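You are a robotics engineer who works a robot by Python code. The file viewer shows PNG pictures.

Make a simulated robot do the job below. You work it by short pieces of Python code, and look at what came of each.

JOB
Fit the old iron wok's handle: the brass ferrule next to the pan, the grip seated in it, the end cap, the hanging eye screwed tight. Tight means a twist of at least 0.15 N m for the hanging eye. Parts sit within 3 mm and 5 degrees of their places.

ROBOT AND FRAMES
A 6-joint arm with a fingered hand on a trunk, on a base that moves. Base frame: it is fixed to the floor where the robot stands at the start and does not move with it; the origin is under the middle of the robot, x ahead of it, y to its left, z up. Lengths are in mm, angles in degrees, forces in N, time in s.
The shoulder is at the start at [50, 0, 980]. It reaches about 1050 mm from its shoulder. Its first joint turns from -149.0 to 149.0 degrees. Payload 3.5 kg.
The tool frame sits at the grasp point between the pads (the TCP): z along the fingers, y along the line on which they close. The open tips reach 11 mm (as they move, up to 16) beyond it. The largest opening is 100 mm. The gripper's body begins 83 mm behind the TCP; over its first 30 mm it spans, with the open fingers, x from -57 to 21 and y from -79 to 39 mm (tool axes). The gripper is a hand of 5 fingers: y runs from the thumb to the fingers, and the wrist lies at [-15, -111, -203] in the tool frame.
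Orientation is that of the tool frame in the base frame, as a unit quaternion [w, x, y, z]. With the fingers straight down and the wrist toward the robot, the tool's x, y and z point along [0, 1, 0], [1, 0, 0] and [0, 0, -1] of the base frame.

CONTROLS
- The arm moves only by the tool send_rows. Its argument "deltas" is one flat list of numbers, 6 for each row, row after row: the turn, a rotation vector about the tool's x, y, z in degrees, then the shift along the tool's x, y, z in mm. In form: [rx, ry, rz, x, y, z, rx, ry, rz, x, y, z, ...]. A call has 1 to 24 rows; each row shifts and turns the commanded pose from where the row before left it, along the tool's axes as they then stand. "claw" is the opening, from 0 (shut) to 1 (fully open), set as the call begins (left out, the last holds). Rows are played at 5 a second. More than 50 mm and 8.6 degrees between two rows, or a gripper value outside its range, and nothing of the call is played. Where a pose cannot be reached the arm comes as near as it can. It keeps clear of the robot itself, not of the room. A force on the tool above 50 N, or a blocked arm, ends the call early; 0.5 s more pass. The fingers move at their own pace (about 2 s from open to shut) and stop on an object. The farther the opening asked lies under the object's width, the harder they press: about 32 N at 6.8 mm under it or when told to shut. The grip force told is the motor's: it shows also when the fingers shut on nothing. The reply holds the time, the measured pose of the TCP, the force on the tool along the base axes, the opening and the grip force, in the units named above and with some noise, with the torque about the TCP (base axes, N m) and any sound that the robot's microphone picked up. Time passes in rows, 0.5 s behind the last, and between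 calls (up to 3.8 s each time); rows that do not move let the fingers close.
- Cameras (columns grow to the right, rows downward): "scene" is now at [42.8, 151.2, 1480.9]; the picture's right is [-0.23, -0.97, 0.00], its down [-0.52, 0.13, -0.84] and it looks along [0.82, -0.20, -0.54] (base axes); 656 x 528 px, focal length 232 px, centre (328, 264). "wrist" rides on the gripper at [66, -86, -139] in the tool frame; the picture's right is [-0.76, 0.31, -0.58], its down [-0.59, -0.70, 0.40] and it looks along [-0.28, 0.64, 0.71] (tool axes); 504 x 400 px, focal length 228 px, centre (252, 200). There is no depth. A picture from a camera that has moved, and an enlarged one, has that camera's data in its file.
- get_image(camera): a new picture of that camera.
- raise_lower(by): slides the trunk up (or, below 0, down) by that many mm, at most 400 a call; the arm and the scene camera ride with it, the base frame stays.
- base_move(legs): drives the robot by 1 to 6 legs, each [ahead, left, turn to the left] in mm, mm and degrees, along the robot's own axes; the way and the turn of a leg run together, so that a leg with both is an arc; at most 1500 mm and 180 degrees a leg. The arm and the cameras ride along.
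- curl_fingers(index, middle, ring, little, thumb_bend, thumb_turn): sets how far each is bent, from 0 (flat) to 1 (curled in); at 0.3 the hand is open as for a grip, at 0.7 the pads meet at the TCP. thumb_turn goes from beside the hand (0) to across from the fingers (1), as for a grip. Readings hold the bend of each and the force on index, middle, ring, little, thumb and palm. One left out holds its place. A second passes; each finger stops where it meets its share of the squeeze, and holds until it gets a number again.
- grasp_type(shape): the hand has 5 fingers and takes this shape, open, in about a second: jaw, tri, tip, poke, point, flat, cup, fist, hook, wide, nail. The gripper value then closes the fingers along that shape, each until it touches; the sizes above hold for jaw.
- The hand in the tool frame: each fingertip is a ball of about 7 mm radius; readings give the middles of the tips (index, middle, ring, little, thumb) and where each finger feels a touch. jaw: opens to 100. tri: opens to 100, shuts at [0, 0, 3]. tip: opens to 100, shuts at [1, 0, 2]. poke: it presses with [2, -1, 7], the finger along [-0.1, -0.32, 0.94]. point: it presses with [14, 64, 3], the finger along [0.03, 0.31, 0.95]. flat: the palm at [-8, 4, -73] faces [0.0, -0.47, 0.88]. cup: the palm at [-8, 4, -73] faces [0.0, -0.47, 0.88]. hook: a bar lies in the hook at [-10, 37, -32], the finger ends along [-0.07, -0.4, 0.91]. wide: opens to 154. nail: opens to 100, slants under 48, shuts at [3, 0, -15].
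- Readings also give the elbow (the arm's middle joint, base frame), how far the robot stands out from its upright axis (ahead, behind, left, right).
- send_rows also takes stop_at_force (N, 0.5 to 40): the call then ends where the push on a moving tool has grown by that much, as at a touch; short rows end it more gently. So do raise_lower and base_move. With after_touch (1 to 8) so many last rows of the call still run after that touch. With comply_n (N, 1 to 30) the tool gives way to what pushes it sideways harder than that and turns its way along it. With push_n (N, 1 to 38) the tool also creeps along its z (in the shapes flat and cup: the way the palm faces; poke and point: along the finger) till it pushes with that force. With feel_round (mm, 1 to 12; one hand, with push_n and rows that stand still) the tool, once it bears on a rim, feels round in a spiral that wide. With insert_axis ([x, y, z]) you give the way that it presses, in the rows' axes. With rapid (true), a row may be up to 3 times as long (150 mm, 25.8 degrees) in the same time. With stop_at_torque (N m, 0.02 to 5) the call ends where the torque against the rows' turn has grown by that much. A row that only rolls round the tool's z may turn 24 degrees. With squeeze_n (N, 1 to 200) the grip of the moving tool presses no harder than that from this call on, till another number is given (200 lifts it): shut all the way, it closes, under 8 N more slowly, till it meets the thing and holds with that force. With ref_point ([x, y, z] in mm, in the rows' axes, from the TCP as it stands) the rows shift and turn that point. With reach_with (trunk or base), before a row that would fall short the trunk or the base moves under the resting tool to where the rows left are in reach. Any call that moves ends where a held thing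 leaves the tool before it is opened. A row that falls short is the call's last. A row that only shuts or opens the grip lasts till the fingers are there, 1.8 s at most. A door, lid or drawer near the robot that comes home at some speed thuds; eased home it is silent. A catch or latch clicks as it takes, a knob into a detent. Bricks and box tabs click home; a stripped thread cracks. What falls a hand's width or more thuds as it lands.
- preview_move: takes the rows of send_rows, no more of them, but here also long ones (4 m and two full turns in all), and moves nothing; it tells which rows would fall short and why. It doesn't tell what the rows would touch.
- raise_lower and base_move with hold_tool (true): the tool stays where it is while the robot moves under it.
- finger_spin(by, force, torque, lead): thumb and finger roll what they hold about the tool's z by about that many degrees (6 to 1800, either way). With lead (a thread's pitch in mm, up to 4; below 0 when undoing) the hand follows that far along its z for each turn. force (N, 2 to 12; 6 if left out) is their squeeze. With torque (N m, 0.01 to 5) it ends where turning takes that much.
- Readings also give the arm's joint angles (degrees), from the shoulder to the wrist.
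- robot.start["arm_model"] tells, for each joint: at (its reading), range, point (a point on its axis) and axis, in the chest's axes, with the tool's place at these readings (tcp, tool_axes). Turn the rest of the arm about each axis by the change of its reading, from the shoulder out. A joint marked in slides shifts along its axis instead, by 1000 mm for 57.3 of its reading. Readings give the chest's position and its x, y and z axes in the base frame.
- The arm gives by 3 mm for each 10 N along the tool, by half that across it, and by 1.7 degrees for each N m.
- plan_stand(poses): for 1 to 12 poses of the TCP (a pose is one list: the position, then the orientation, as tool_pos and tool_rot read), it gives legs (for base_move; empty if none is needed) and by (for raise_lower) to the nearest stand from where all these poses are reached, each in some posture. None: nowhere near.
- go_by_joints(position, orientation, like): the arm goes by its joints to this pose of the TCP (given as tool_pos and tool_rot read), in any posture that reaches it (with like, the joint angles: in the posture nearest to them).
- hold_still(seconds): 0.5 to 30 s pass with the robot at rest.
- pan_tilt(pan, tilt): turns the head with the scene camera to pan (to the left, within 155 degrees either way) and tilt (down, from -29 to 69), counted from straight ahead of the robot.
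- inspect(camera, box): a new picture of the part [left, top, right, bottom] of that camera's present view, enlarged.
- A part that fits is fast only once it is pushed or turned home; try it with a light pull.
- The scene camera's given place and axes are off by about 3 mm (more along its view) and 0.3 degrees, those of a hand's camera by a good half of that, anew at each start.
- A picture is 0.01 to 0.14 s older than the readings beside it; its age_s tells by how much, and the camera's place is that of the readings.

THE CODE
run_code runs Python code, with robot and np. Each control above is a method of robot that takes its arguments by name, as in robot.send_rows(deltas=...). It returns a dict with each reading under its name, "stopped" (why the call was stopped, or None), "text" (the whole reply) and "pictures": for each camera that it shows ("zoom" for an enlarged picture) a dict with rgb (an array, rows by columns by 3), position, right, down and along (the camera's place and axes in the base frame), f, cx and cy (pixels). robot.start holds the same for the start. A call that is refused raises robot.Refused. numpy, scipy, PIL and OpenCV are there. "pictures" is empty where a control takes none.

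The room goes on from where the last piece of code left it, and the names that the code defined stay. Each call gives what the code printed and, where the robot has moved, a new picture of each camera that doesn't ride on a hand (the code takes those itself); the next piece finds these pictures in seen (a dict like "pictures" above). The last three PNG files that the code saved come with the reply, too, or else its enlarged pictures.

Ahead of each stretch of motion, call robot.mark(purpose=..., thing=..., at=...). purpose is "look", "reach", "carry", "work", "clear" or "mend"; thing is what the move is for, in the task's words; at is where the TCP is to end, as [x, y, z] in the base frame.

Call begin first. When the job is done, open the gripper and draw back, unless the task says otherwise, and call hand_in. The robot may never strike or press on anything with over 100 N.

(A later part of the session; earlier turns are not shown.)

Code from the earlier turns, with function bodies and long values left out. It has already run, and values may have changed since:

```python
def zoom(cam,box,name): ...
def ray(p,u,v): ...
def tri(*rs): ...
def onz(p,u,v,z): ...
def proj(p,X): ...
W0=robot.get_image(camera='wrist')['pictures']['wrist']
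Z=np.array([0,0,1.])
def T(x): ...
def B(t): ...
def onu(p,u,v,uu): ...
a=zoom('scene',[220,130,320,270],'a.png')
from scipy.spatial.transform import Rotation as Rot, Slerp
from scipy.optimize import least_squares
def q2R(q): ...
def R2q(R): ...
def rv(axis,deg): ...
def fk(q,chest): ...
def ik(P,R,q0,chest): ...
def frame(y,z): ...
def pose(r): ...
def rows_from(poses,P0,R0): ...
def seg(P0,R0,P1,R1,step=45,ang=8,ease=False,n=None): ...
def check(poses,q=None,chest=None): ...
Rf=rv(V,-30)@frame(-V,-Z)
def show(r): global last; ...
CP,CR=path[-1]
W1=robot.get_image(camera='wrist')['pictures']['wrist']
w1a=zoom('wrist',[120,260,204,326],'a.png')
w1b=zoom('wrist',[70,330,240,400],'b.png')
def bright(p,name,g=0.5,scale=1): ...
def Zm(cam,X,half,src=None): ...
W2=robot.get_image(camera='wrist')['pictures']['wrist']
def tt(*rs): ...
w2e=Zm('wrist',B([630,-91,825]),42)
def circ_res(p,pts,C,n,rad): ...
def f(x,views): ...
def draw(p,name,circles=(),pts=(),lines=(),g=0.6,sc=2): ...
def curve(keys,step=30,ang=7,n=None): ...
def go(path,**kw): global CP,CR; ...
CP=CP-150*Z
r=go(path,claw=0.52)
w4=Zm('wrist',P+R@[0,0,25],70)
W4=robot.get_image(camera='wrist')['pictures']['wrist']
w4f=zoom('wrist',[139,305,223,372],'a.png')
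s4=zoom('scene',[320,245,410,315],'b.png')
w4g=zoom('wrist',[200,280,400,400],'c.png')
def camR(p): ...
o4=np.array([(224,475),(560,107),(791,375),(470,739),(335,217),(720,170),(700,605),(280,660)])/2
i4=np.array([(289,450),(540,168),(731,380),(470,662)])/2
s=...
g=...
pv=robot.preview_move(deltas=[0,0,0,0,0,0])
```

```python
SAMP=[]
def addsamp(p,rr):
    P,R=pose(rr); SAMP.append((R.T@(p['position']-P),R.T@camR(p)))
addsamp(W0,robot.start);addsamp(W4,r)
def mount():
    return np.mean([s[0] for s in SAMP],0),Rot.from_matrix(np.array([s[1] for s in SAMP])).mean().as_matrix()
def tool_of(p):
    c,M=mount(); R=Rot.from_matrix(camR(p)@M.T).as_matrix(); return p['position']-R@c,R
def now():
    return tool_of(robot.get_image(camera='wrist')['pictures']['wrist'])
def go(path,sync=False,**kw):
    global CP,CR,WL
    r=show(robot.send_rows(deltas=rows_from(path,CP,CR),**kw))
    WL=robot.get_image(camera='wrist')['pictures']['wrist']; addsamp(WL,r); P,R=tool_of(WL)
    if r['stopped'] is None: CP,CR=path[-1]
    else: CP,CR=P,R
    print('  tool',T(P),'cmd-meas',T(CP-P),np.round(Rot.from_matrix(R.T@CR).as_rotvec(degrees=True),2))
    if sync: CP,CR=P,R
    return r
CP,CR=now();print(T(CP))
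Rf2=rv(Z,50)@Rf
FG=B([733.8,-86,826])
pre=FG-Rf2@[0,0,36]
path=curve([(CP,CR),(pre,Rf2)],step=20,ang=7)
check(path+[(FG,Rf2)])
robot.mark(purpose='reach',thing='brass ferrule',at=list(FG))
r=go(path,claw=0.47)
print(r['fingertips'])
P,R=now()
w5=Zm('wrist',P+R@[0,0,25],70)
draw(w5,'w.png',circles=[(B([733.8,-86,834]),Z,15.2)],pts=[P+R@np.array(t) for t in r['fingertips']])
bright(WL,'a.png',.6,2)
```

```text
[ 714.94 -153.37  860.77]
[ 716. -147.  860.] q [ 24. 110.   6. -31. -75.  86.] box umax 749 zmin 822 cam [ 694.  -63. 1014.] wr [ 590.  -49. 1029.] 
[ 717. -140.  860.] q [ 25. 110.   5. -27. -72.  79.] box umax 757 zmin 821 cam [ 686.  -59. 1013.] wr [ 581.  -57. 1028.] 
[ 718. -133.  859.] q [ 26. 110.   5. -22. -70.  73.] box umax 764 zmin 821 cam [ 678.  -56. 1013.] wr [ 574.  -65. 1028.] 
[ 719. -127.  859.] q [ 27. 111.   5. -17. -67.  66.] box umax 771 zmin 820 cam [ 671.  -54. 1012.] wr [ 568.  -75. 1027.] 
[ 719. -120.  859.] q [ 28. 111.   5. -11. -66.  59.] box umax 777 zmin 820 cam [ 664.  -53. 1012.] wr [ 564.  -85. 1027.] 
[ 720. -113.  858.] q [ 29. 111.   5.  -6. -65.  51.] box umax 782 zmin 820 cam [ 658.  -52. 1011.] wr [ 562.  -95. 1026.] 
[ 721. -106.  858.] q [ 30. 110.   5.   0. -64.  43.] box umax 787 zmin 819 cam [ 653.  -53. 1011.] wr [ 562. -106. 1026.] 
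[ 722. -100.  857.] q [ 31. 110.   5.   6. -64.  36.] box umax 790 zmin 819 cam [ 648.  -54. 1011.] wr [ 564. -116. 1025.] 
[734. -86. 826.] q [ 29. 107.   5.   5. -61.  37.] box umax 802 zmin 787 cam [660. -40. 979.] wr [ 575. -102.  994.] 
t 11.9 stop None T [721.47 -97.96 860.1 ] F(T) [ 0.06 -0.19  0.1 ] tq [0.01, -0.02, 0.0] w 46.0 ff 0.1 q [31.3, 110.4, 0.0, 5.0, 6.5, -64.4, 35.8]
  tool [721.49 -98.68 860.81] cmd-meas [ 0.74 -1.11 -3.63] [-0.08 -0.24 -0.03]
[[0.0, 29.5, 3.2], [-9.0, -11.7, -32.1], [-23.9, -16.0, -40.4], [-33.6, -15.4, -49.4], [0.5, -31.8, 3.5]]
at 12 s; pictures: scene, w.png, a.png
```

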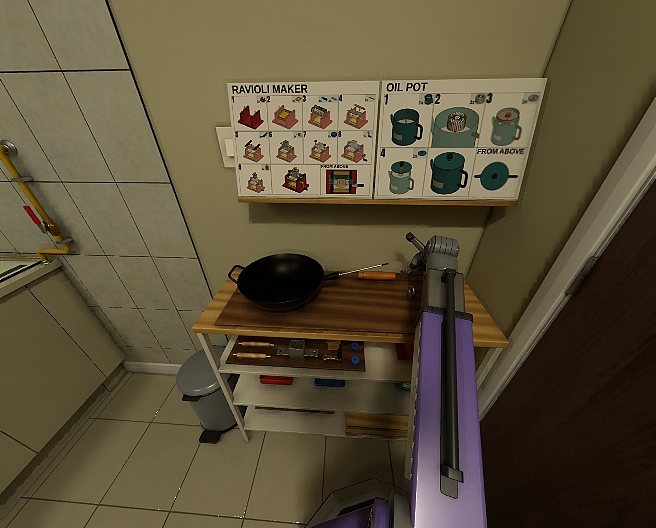

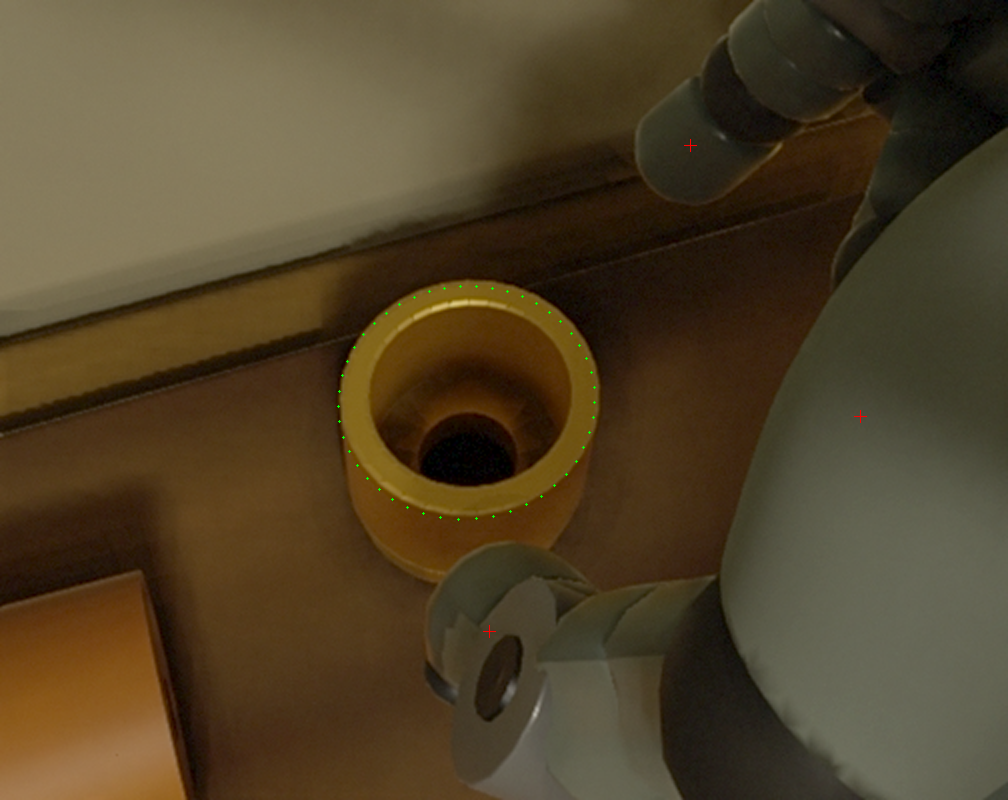

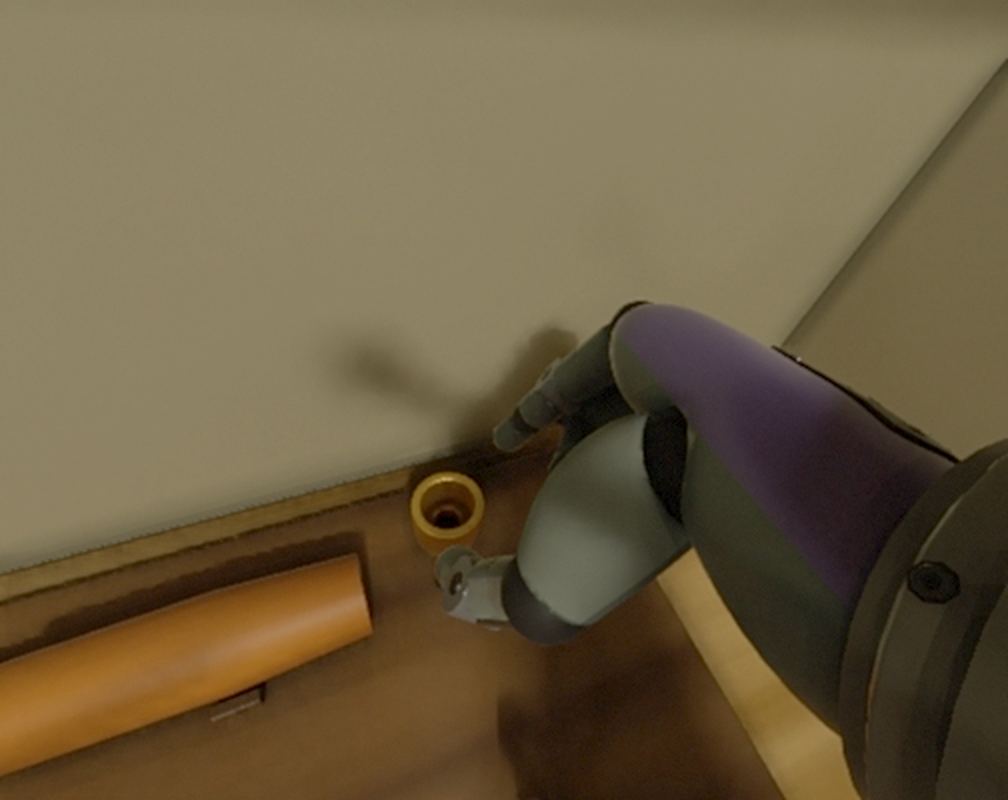

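```python
o5=np.array([(340,400),(470,280),(600,393),(470,515),(378,315),(563,312),(563,480),(378,483)])/2
i5=np.array([(370,398),(470,304),(571,394),(470,486)])/2
s=least_squares(f,[733,-86,833,15,12],args=([(w4f,o4,0),(w4f,i4,1),(w5,o5,0),(w5,i5,1)],));print(s.x,np.abs(s.fun).max())
FX=s.x
W5=WL
w5g=zoom('wrist',[0,240,200,400],'b.png');bright(w5g,'b.png',.6,2)
x=FX
draw(w5,'w.png',circles=[(B(x[:3]),Z,x[3]),(B([x[0],x[1],808.3]),Z,x[3]),(B([x[0],x[1],812]),Z,6)])
print([ (s[0].round(1)) for s in SAMP])
```

```text
[733.45 -86.07 835.85  15.17  11.79] 0.47257091408042307
[array([  65.2,  -85.5, -139.2]), array([  65.4,  -84.8, -139.7]), array([  65.1,  -84.7, -140.7])]
at 12 s; pictures: b.png, w.png
```

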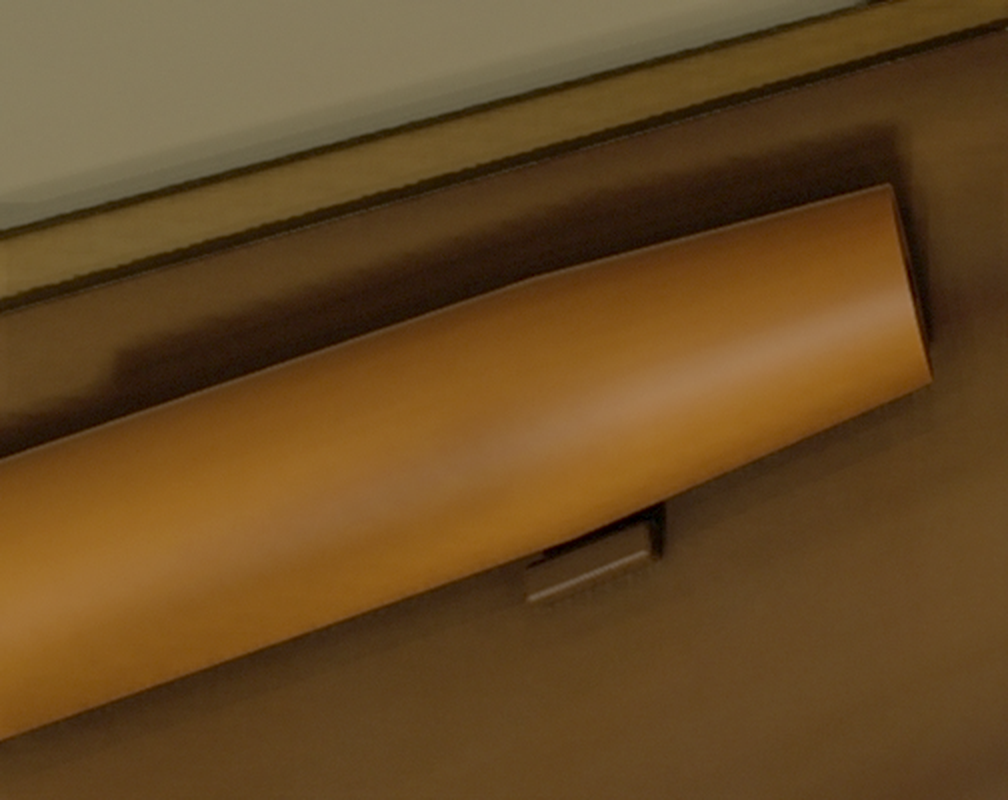

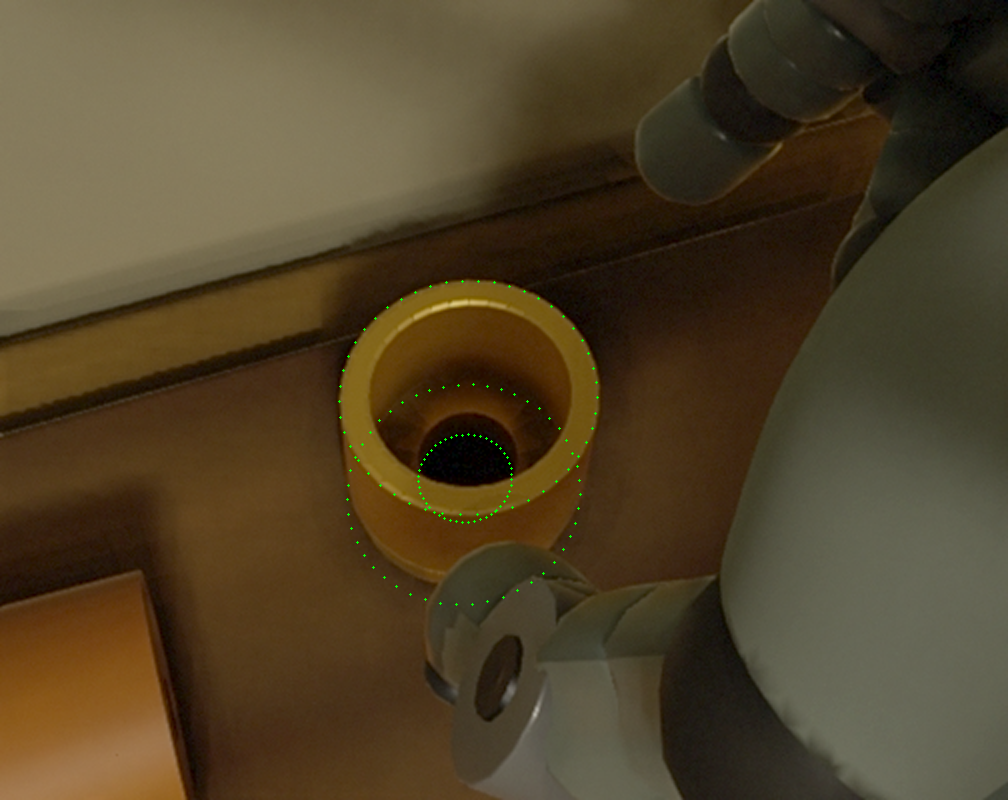

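```python
o,d=ray(w5,470/2,397/2)
c=o+d*(832-o[2])/d[2]; print(T(c))
pinch=B([734.3,-86.5,825.5])
FG=pinch-Rf2@[0,0,3.5]
CP,CR=now()
path=seg(CP,CR,FG,Rf2,step=10)
r=go(path,stop_at_force=6)
print(r['fingertips'],r['finger forces'])
P,R=now()
w6=Zm('wrist',P+R@[0,0,5],60)
draw(w6,'w.png',circles=[(B([734.3,-86.5,832]),Z,15.3)],pts=[P+R@np.array(t) for t in r['fingertips']])
```

```text
[734.61 -86.6  832.  ]
t 13.7 stop None T [733.82 -86.41 826.4 ] F(T) [1.29 0.92 0.  ] tq [-0.01, -0.02, 0.01] w 46.0 ff 0.1 q [29.7, 106.9, 0.0, 4.8, 5.2, -60.7, 37.1]
  tool [732.63 -86.5  825.89] cmd-meas [ 0.55 -1.34  2.64] [ 0.01 -0.21  0.04]
[[0.0, 29.5, 3.2], [-9.0, -11.7, -32.1], [-23.9, -16.0, -40.4], [-33.6, -15.4, -49.4], [0.5, -31.8, 3.5]] [0.0, 0.0, 0.0, 0.0, 0.1, 0.1]
at 14 s; pictures: scene, w.png
```

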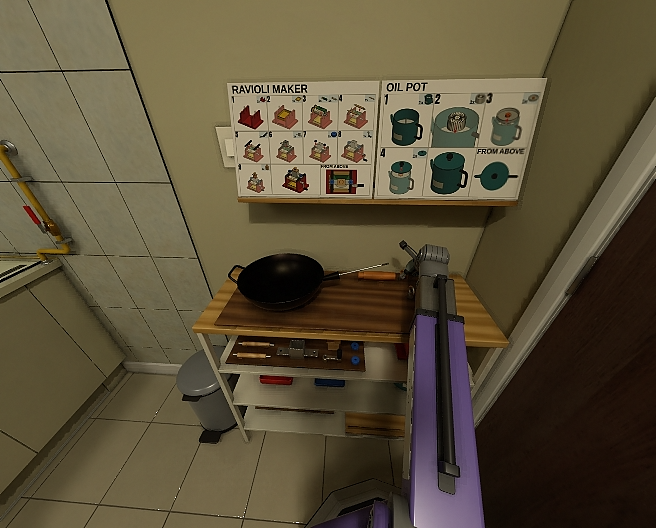

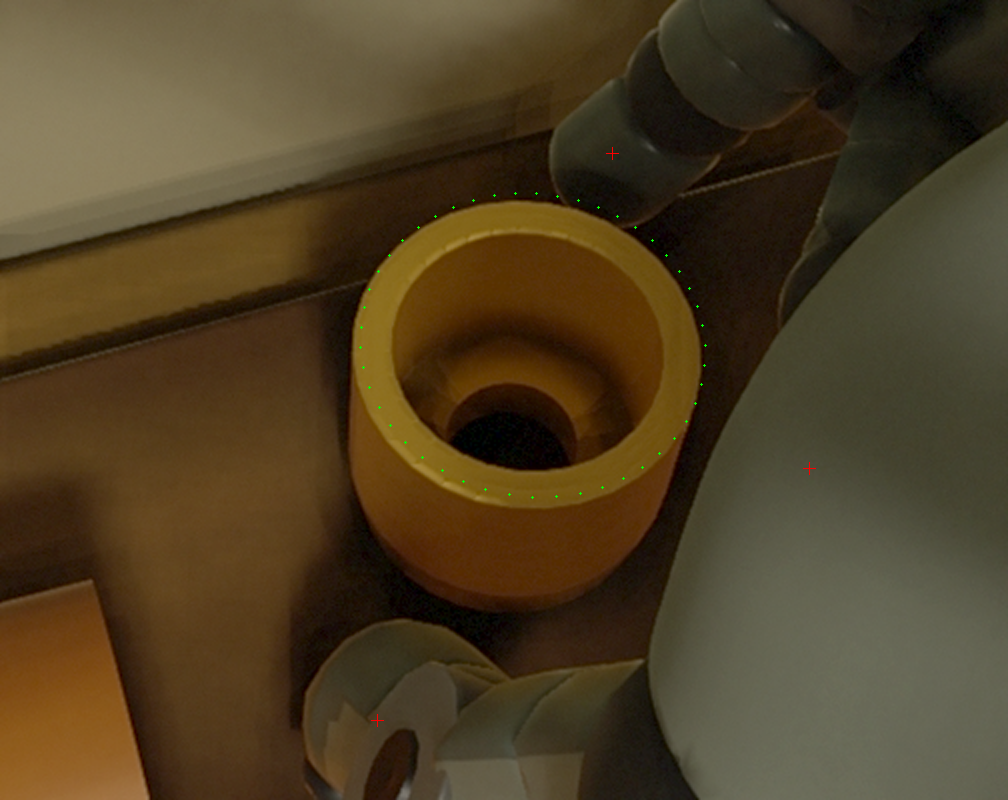

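```python
o6=np.array([(354,345),(525,200),(702,362),(530,508),(405,241),(655,247),(650,470),(405,462)])/2
i6=np.array([(392,345),(525,233),(663,358),(530,470)])/2
s=least_squares(f,[733,-86,833,15,12],args=([(w4f,o4,0),(w4f,i4,1),(w5,o5,0),(w5,i5,1),(w6,o6,0),(w6,i6,1)],));print(s.x,np.abs(s.fun).max())
s=least_squares(f,[733,-86,833,15,12],args=([(w5,o5,0),(w5,i5,1),(w6,o6,0),(w6,i6,1)],));print(s.x,np.abs(s.fun).max())
P,R=now()
for z in (830,832,834):
    s=least_squares(lambda x:circ_res(w6,o6,B([x[0],x[1],z]),Z,x[2]),[733,-85,15]);
    top=B([s.x[0],s.x[1],z]); pz=(P+R@[0,0,3.5])[2]
    print(z,s.x,'axis at pinch height, tool',R.T@(top-Z*(z-pz)-P))
```

```text
[734.51 -86.43 831.55  15.55  12.05] 1.2486268024976717
[740.77 -89.41 819.14  16.81  12.95] 0.7529976023378744
830 [734.6  -86.46  15.7 ] axis at pinch height, tool [-0.4   1.48  3.27]
832 [733.58 -85.87  15.49] axis at pinch height, tool [-0.58  0.32  3.16]
834 [732.55 -85.28  15.28] axis at pinch height, tool [-0.76 -0.84  3.06]
at 14 s; pictures: none, as the robot has not moved
```

```python
r=go([(CP,CR)],claw=0.0,squeeze_n=18)
print(r['fingertips'],r['finger forces'],r['bend'])
P,R=now()
w7=Zm('wrist',P+R@[0,0,5],60)
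draw(w7,'w.png',pts=[P+R@np.array(t) for t in r['fingertips']])
```

```text
t 15.6 stop None T [733.66 -86.57 826.7 ] F(T) [0.19 0.06 0.  ] tq [0.0, 0.05, 0.0] w 22.9 ff 17.8 q [29.7, 107.0, 0.0, 4.8, 5.2, -60.7, 37.1]
  | mean force: [0.05, -0.08, 0.24]
  | touch: [[0.0, 12.5, 4.1], -, -, -, [-0.1, -16.5, 2.1]]
  tool [732.79 -86.63 826.22] cmd-meas [ 0.39 -1.21  2.31] [ 0.04 -0.21  0.01]
[[0.5, 16.3, 4.3], [-9.2, -15.5, -38.7], [-23.5, -18.7, -46.4], [-31.7, -17.6, -56.1], [0.1, -22.0, 3.0]] [17.3, 0.1, 0.0, 0.0, 17.1, 0.0] [0.6, 0.95, 0.97, 1.0, 0.59, 1.0]
at 16 s; pictures: scene, w.png
```

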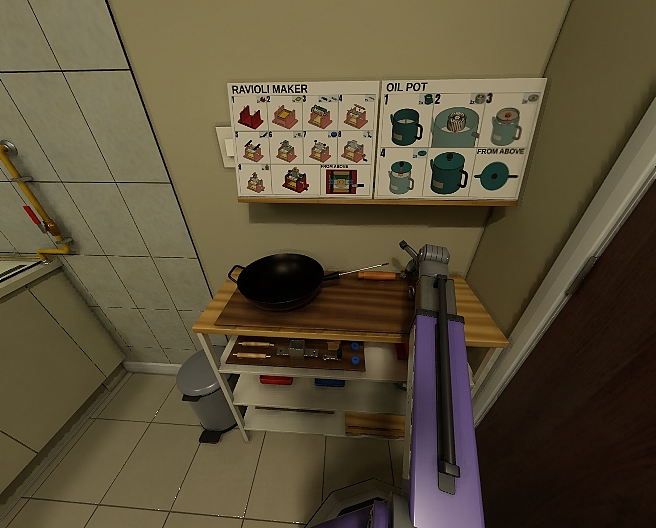

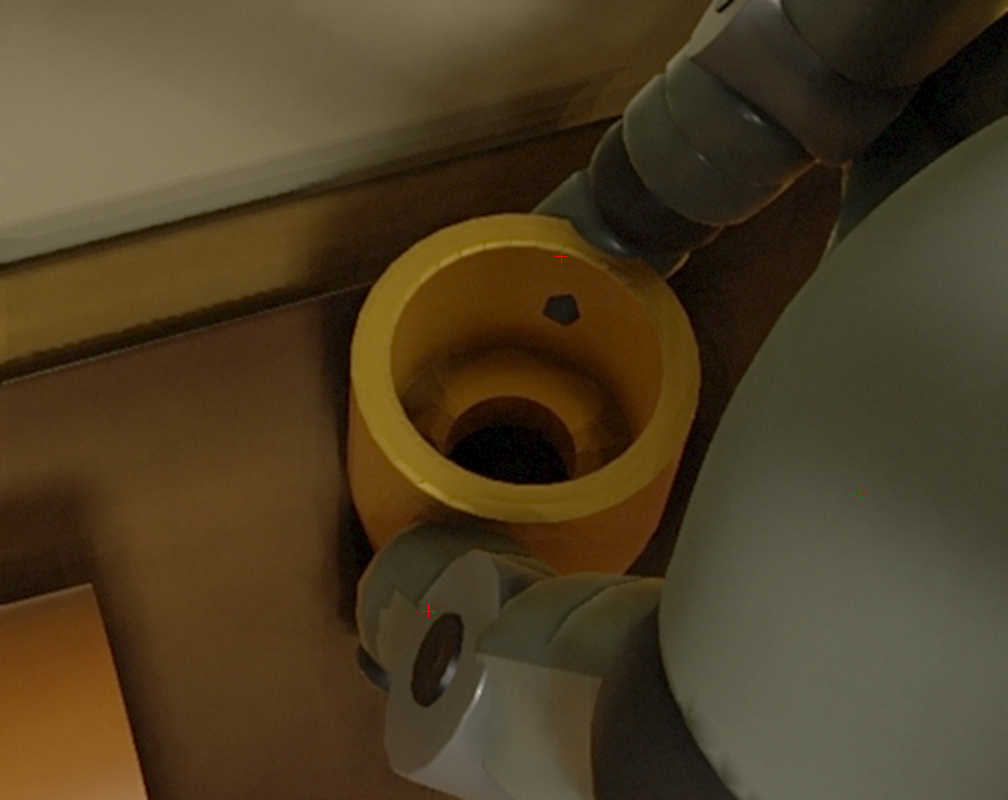

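```python
TIP=B([611.0,4.2,948.5]);BASE=B([612.9,150.2,899.1])
D=(BASE-TIP)/np.linalg.norm(BASE-TIP)
P,R=now()
a_t=R.T@(-Z); print('ferrule down axis in tool',a_t)
fb_t=R.T@(B([734.0,-86.2,809])-P); fb_t[1]=-2+(fb_t@a_t)*a_t[1]; print('bottom centre in tool',fb_t)
def align(a_t,Dw,yw):
    A=frame([0,1,0],a_t); Bm=frame(yw,Dw); return Bm@A.T
Rt=align(a_t,D,-Z)
Pt=TIP-D*22-Rt@fb_t
CP,CR=P,R
keys=[(CP,CR),(B([730,-89,856]),CR),(B([680,-85,925]),Rot.from_matrix(CR).as_matrix()@Rot.from_rotvec(0.5*Rot.from_matrix(CR.T@Rt).as_rotvec()).as_matrix()),(Pt,Rt)]
path=curve(keys,step=16,ang=7)
check(path+[(BASE-Rt@fb_t,Rt)])
print(robot.preview_move(deltas=rows_from(path,CP,CR))['text'])
```

```text
ferrule down axis in tool [-0.5  -0.    0.86]
bottom centre in tool [-7.71 -2.01 15.44]
[732. -88. 842.] q [ 30. 108.   5.   5. -62.  37.] box umax 800 zmin 803 cam [658. -43. 995.] wr [ 573. -105. 1010.] 
[730. -89. 856.] q [ 30. 110.   5.   5. -64.  37.] box umax 798 zmin 817 cam [ 656.  -44. 1009.] wr [ 571. -106. 1024.] 
[726. -89. 869.] q [ 30. 111.   6.   6. -68.  42.] box umax 793 zmin 822 cam [ 661.  -53. 1028.] wr [ 573. -112. 1041.] 
[721. -89. 881.] q [ 31. 113.   6.   8. -73.  47.] box umax 785 zmin 828 cam [ 664.  -64. 1046.] wr [ 573. -118. 1057.] 
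[713. -88. 892.] q [ 32. 114.   6.   9. -77.  52.] box umax 775 zmin 833 cam [ 664.  -75. 1061.] wr [ 570. -125. 1072.] 
[704. -87. 903.] q [ 33. 115.   7.  11. -81.  57.] box umax 764 zmin 838 cam [ 662.  -87. 1074.] wr [ 566. -132. 1085.] 
[694. -87. 913.] q [ 34. 116.   7.  13. -85.  62.] box umax 751 zmin 842 cam [ 659. -100. 1085.] wr [ 561. -140. 1095.] 
[685. -86. 921.] q [ 35. 117.   7.  16. -88.  67.] box umax 738 zmin 847 cam [ 656. -112. 1093.] wr [ 556. -147. 1104.] 
[675. -84. 928.] q [ 36. 118.   7.  18. -91.  73.] box umax 725 zmin 851 cam [ 651. -124. 1098.] wr [ 550. -155. 1110.] 
[666. -80. 935.] q [ 36. 119.   7.  21. -94.  78.] box umax 712 zmin 855 cam [ 646. -134. 1102.] wr [ 544. -160. 1115.] 
[656. -74. 941.] q [ 37. 119.   7.  24. -97.  84.] box umax 698 zmin 860 cam [ 639. -142. 1103.] wr [ 536. -162. 1119.] 
[645. -66. 947.] q [ 37. 120.   6.  27. -99.  90.] box umax 683 zmin 866 cam [ 630. -147. 1103.] wr [ 527. -163. 1121.] 
[633. -56. 952.] q [  38.  120.    6.   29. -100.   97.] box umax 668 zmin 872 cam [ 620. -150. 1101.] wr [ 517. -162. 1122.] 
[622. -45. 956.] q [  38.  121.    5.   33. -102.  103.] box umax 652 zmin 877 cam [ 608. -151. 1096.] wr [ 505. -159. 1121.] 
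[609. -34. 959.] q [  38.  121.    4.   36. -103.  110.] box umax 636 zmin 883 cam [ 595. -151. 1090.] wr [ 493. -155. 1118.] 
[612. 133. 903.] q [ 17. 117.   1.  27. -90. 123.] box umax 638 zmin 827 cam [ 597.   16. 1033.] wr [ 495.   11. 1062.] 
every row is in reach
fingertips at the last pose, as now bent (base frame): [[575.0, -215.0, 942.0], [541.0, -225.0, 983.0], [526.0, -218.0, 985.0], [514.0, -219.0, 986.0], [578.0, -204.0, 978.0]]
at 16 s; pictures: scene
```

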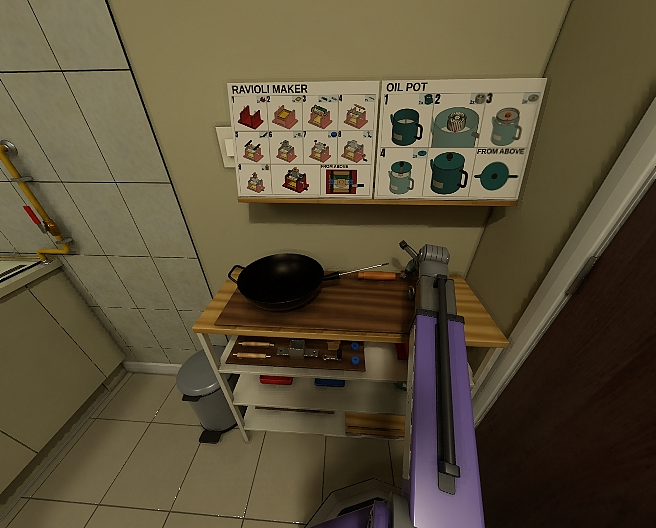

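```python
sl=zoom('scene',[225,180,280,224],'a.png')
def rint(Ra,Rb,s): return Ra@Rot.from_rotvec(s*Rot.from_matrix(Ra.T@Rb).as_rotvec()).as_matrix()
keys=[(CP,CR),(B([727,-90,854]),CR),(B([665,-92,905]),rint(CR,Rt,0.3)),(B([622,-66,940]),rint(CR,Rt,0.68)),(Pt,Rt)]
path=curve(keys,step=20,ang=7.5)
check(path)
def handpts():
    return np.array([[0,16,4],[0,-22,3],[5,35,-25],[-10,30,-15],[-27,30,-18],[-45,28,-30],[-50,25,-70],[15,30,-80],[-50,-30,-110],[0,-45,-40],[0,-55,-90]],float)
for P_,R_ in path:
    h=np.array([T(P_+R_@x) for x in handpts()]); print(round(np.linalg.norm(h-[617,-81,850],axis=1).min()),end=' ')
```

```text
[730. -89. 846.] q [ 30. 109.   5.   5. -63.  37.] box umax 798 zmin 807 cam [655. -44. 999.] wr [ 570. -106. 1014.] 
[723. -90. 862.] q [ 30. 111.   5.   6. -66.  39.] box umax 790 zmin 819 cam [ 653.  -50. 1018.] wr [ 567. -110. 1032.] 
[709. -91. 875.] q [ 31. 113.   5.   7. -71.  44.] box umax 775 zmin 826 cam [ 647.  -60. 1037.] wr [ 558. -117. 1049.] 
[692. -92. 887.] q [ 32. 114.   5.   9. -75.  48.] box umax 756 zmin 832 cam [ 637.  -71. 1054.] wr [ 546. -124. 1065.] 
[674. -92. 898.] q [ 34. 116.   5.  11. -80.  53.] box umax 736 zmin 837 cam [ 627.  -83. 1068.] wr [ 533. -131. 1078.] 
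[661. -92. 908.] q [ 35. 117.   5.  13. -84.  57.] box umax 720 zmin 841 cam [ 621.  -95. 1080.] wr [ 525. -139. 1090.] 
[650. -89. 917.] q [ 36. 119.   5.  15. -88.  63.] box umax 705 zmin 845 cam [ 617. -106. 1089.] wr [ 518. -145. 1100.] 
[639. -82. 925.] q [ 36. 119.   5.  17. -92.  69.] box umax 691 zmin 849 cam [ 612. -115. 1096.] wr [ 512. -148. 1107.] 
[630. -75. 932.] q [ 37. 120.   5.  20. -95.  76.] box umax 678 zmin 853 cam [ 608. -123. 1101.] wr [ 507. -151. 1113.] 
[623. -67. 939.] q [ 37. 121.   5.  23. -97.  82.] box umax 667 zmin 858 cam [ 605. -130. 1103.] wr [ 503. -153. 1118.] 
[618. -60. 945.] q [  38.  121.    5.   26. -100.   89.] box umax 658 zmin 863 cam [ 603. -138. 1102.] wr [ 500. -155. 1120.] 
[614. -52. 950.] q [  38.  121.    5.   29. -101.   96.] box umax 649 zmin 870 cam [ 600. -144. 1100.] wr [ 497. -156. 1121.] 
[611. -43. 955.] q [  38.  121.    5.   32. -102.  103.] box umax 641 zmin 876 cam [ 597. -148. 1096.] wr [ 494. -157. 1120.] 
[609. -34. 959.] q [  38.  121.    4.   36. -103.  110.] box umax 636 zmin 883 cam [ 595. -151. 1090.] wr [ 493. -155. 1118.] 
72 76 80 73 69 73 71 66 65 68 73 79 84 86
at 16 s; pictures: a.png
```

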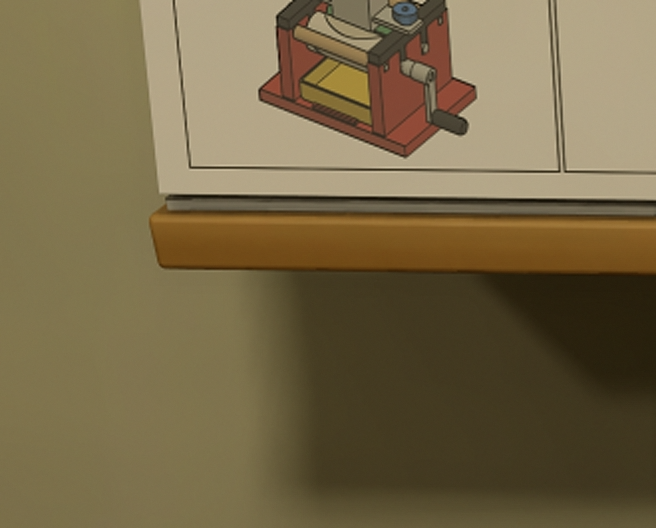

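```python
print('ledge lower front edge',tt(ray(a,248,440),ray(sl,160,267)))
robot.mark(purpose='carry',thing='brass ferrule',at=list(BASE-Rt@fb_t))
r=go(path)
print(r['fingertips'],r['finger forces'])
P,R=now()
w8=Zm('wrist',TIP-D*15,60)
draw(w8,'w.png',pts=[TIP,P+R@fb_t],lines=[(TIP,BASE)])
bright(WL,'a.png',.5,2)
s8=Zm('scene',TIP-D*10,28);draw(s8,'b.png',pts=[TIP,P+R@fb_t],circles=[(P+R@fb_t,R@a_t,15.4)],sc=1.5)
```

```text
ledge lower front edge (array([ 656.69,  459.8 , 1115.69]), array([0.8, 0.8]))
t 18.9 stop None T [610.88 -35.71 959.8 ] F(T) [-1.14 -0.04 -0.3 ] tq [0.0, 0.04, 0.01] w 24.5 ff 18.3 q [37.9, 121.3, 0.0, 4.6, 35.4, -103.2, 110.0]
  | touch: [[15.6, 11.2, 4.0], -, -, -, [1.2, -14.8, 1.4]]
  tool [611.81 -35.26 960.64] cmd-meas [-2.41  1.68 -1.47] [ 0.57 -0.06 -0.37]
[[16.9, 14.8, 4.3], [-8.5, -15.2, -48.8], [-24.1, -18.7, -54.6], [-31.8, -18.1, -63.0], [-0.9, -18.9, 1.5]] [16.6, 0.0, 0.0, 0.1, 16.1, 0.1]
at 19 s; pictures: scene, w.png, a.png, b.png
```

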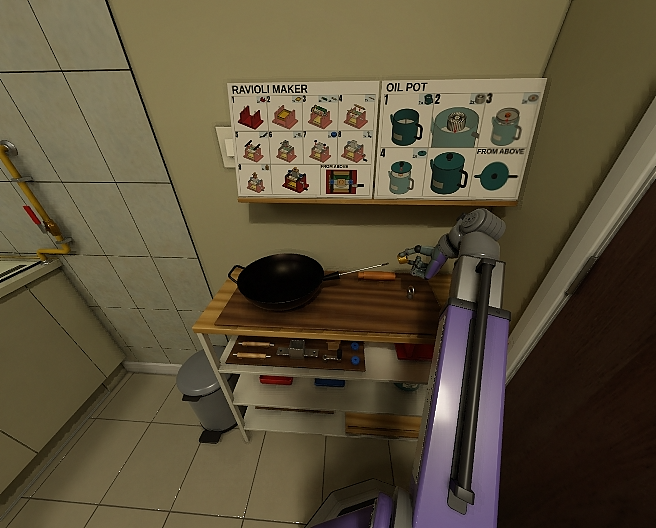

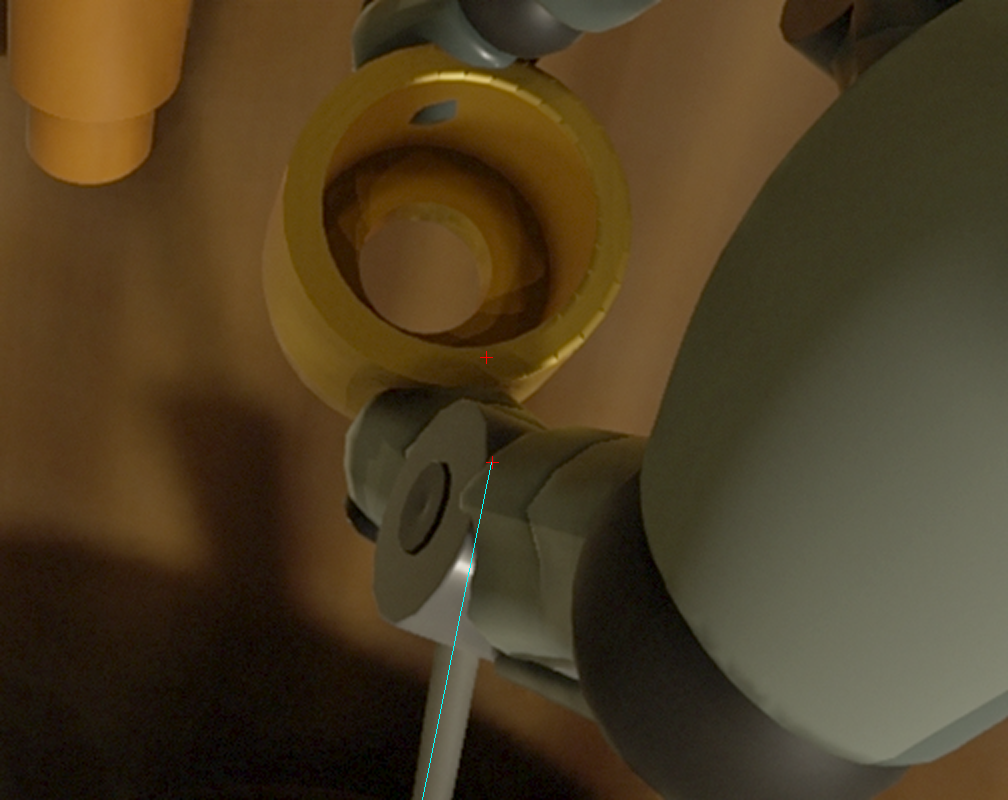

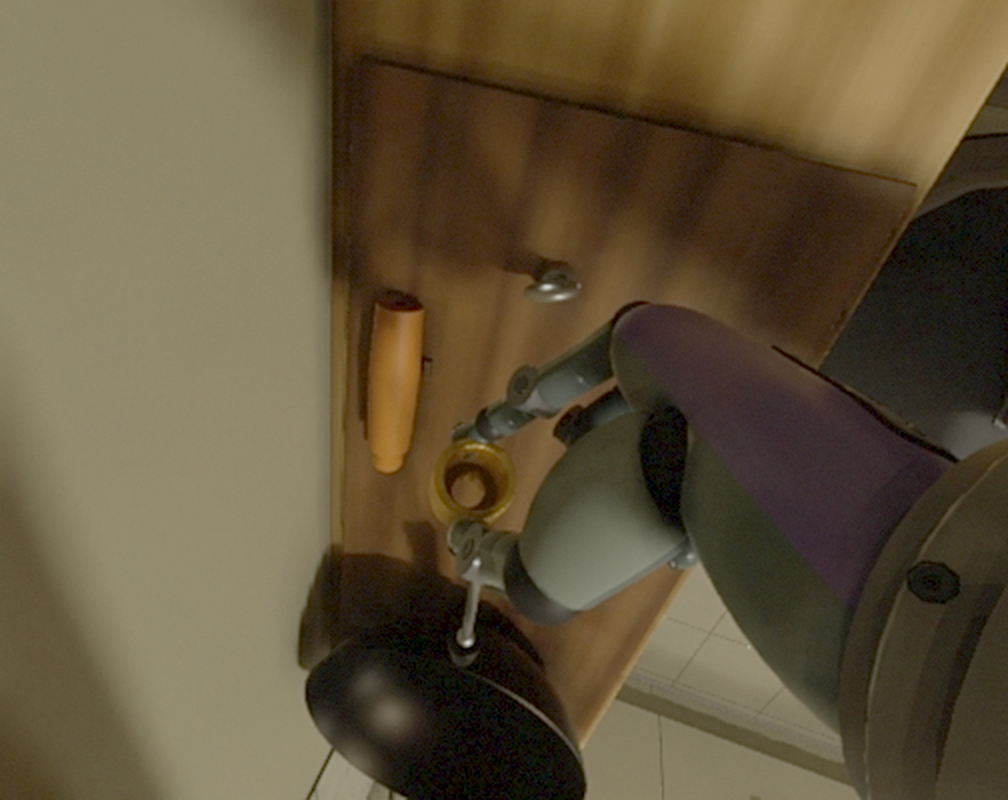

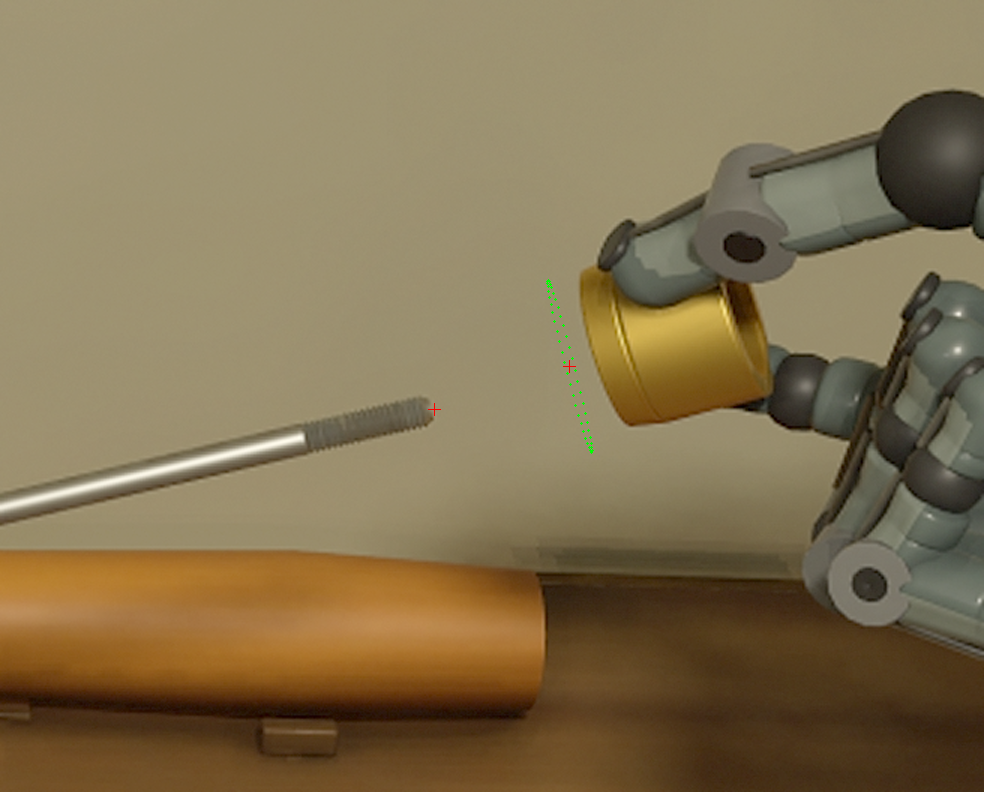

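```python
w8a=zoom('wrist',[140,255,300,400],'a.png');bright(w8a,'a.png',.4,2)
w8b=zoom('wrist',[170,110,300,200],'b.png');bright(w8b,'b.png',.5,2)
w8c=Zm('wrist',BASE,42);bright(w8c,'c.png',.45,2)
W8=WL
```

```text
at 19 s; pictures: a.png, b.png, c.png
```

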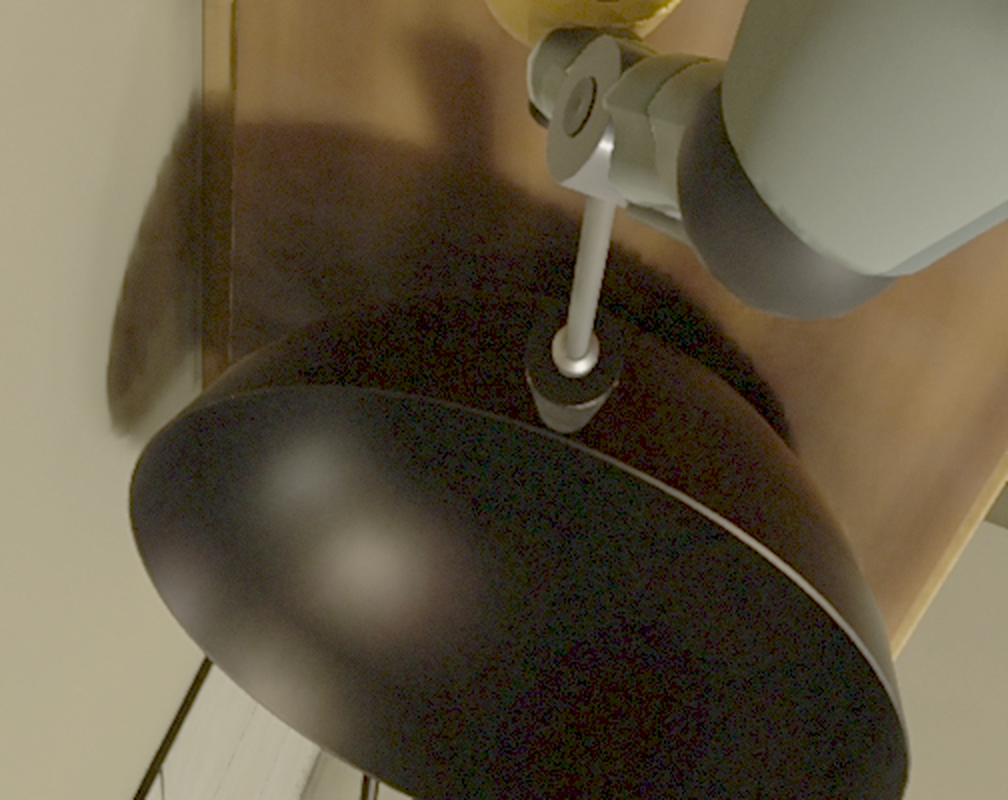

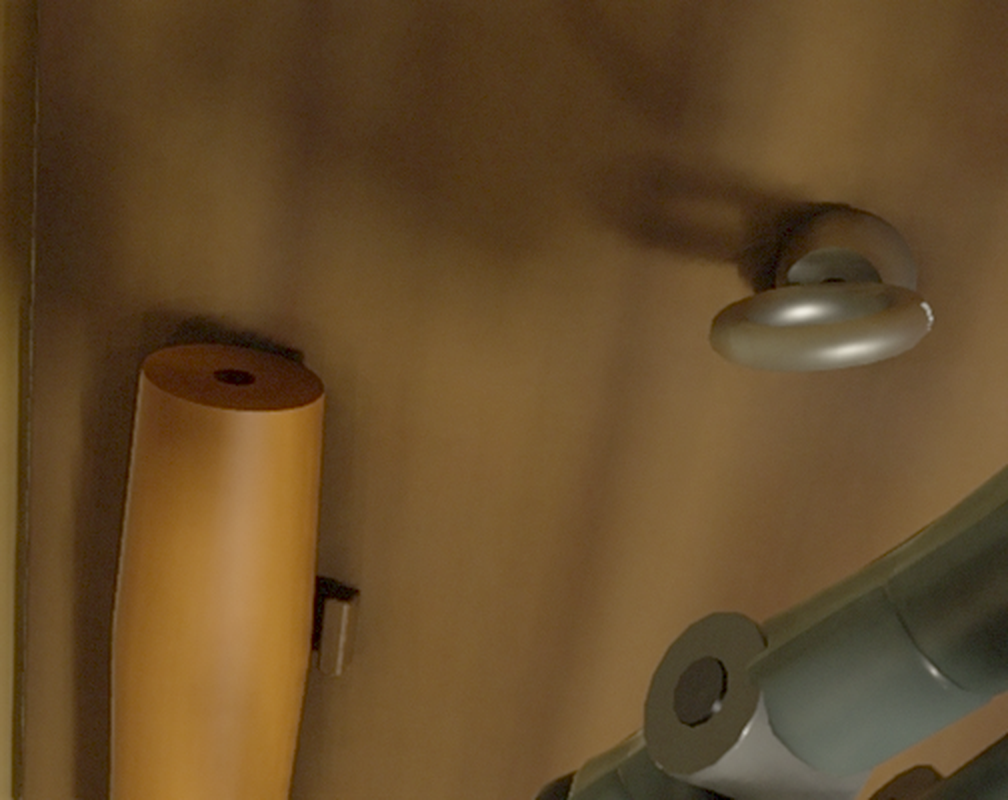

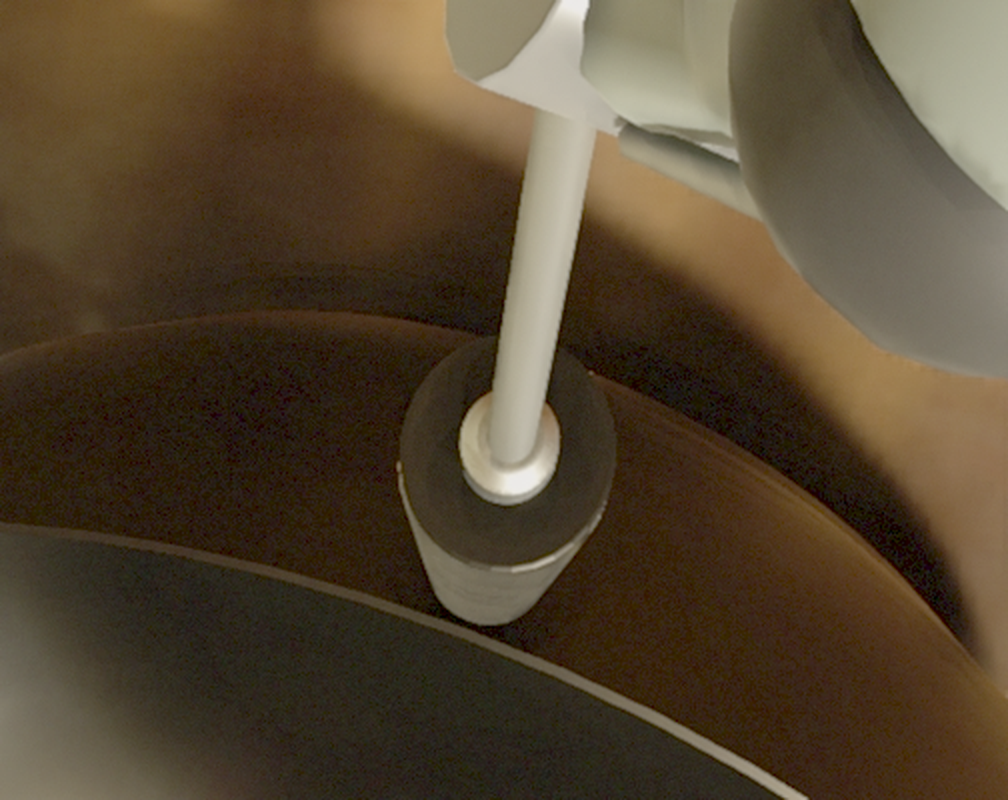

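```python
q1=zoom('scene',[205,325,330,425],'a.png');bright(q1,'a.png',.6,1.5)
q2=zoom('scene',[315,325,440,445],'b.png');bright(q2,'b.png',.6,1.5)
q3=zoom('scene',[0,200,240,400],'c.png');bright(q3,'c.png',.6,1.5)
```

```text
at 19 s; pictures: a.png, b.png, c.png
```

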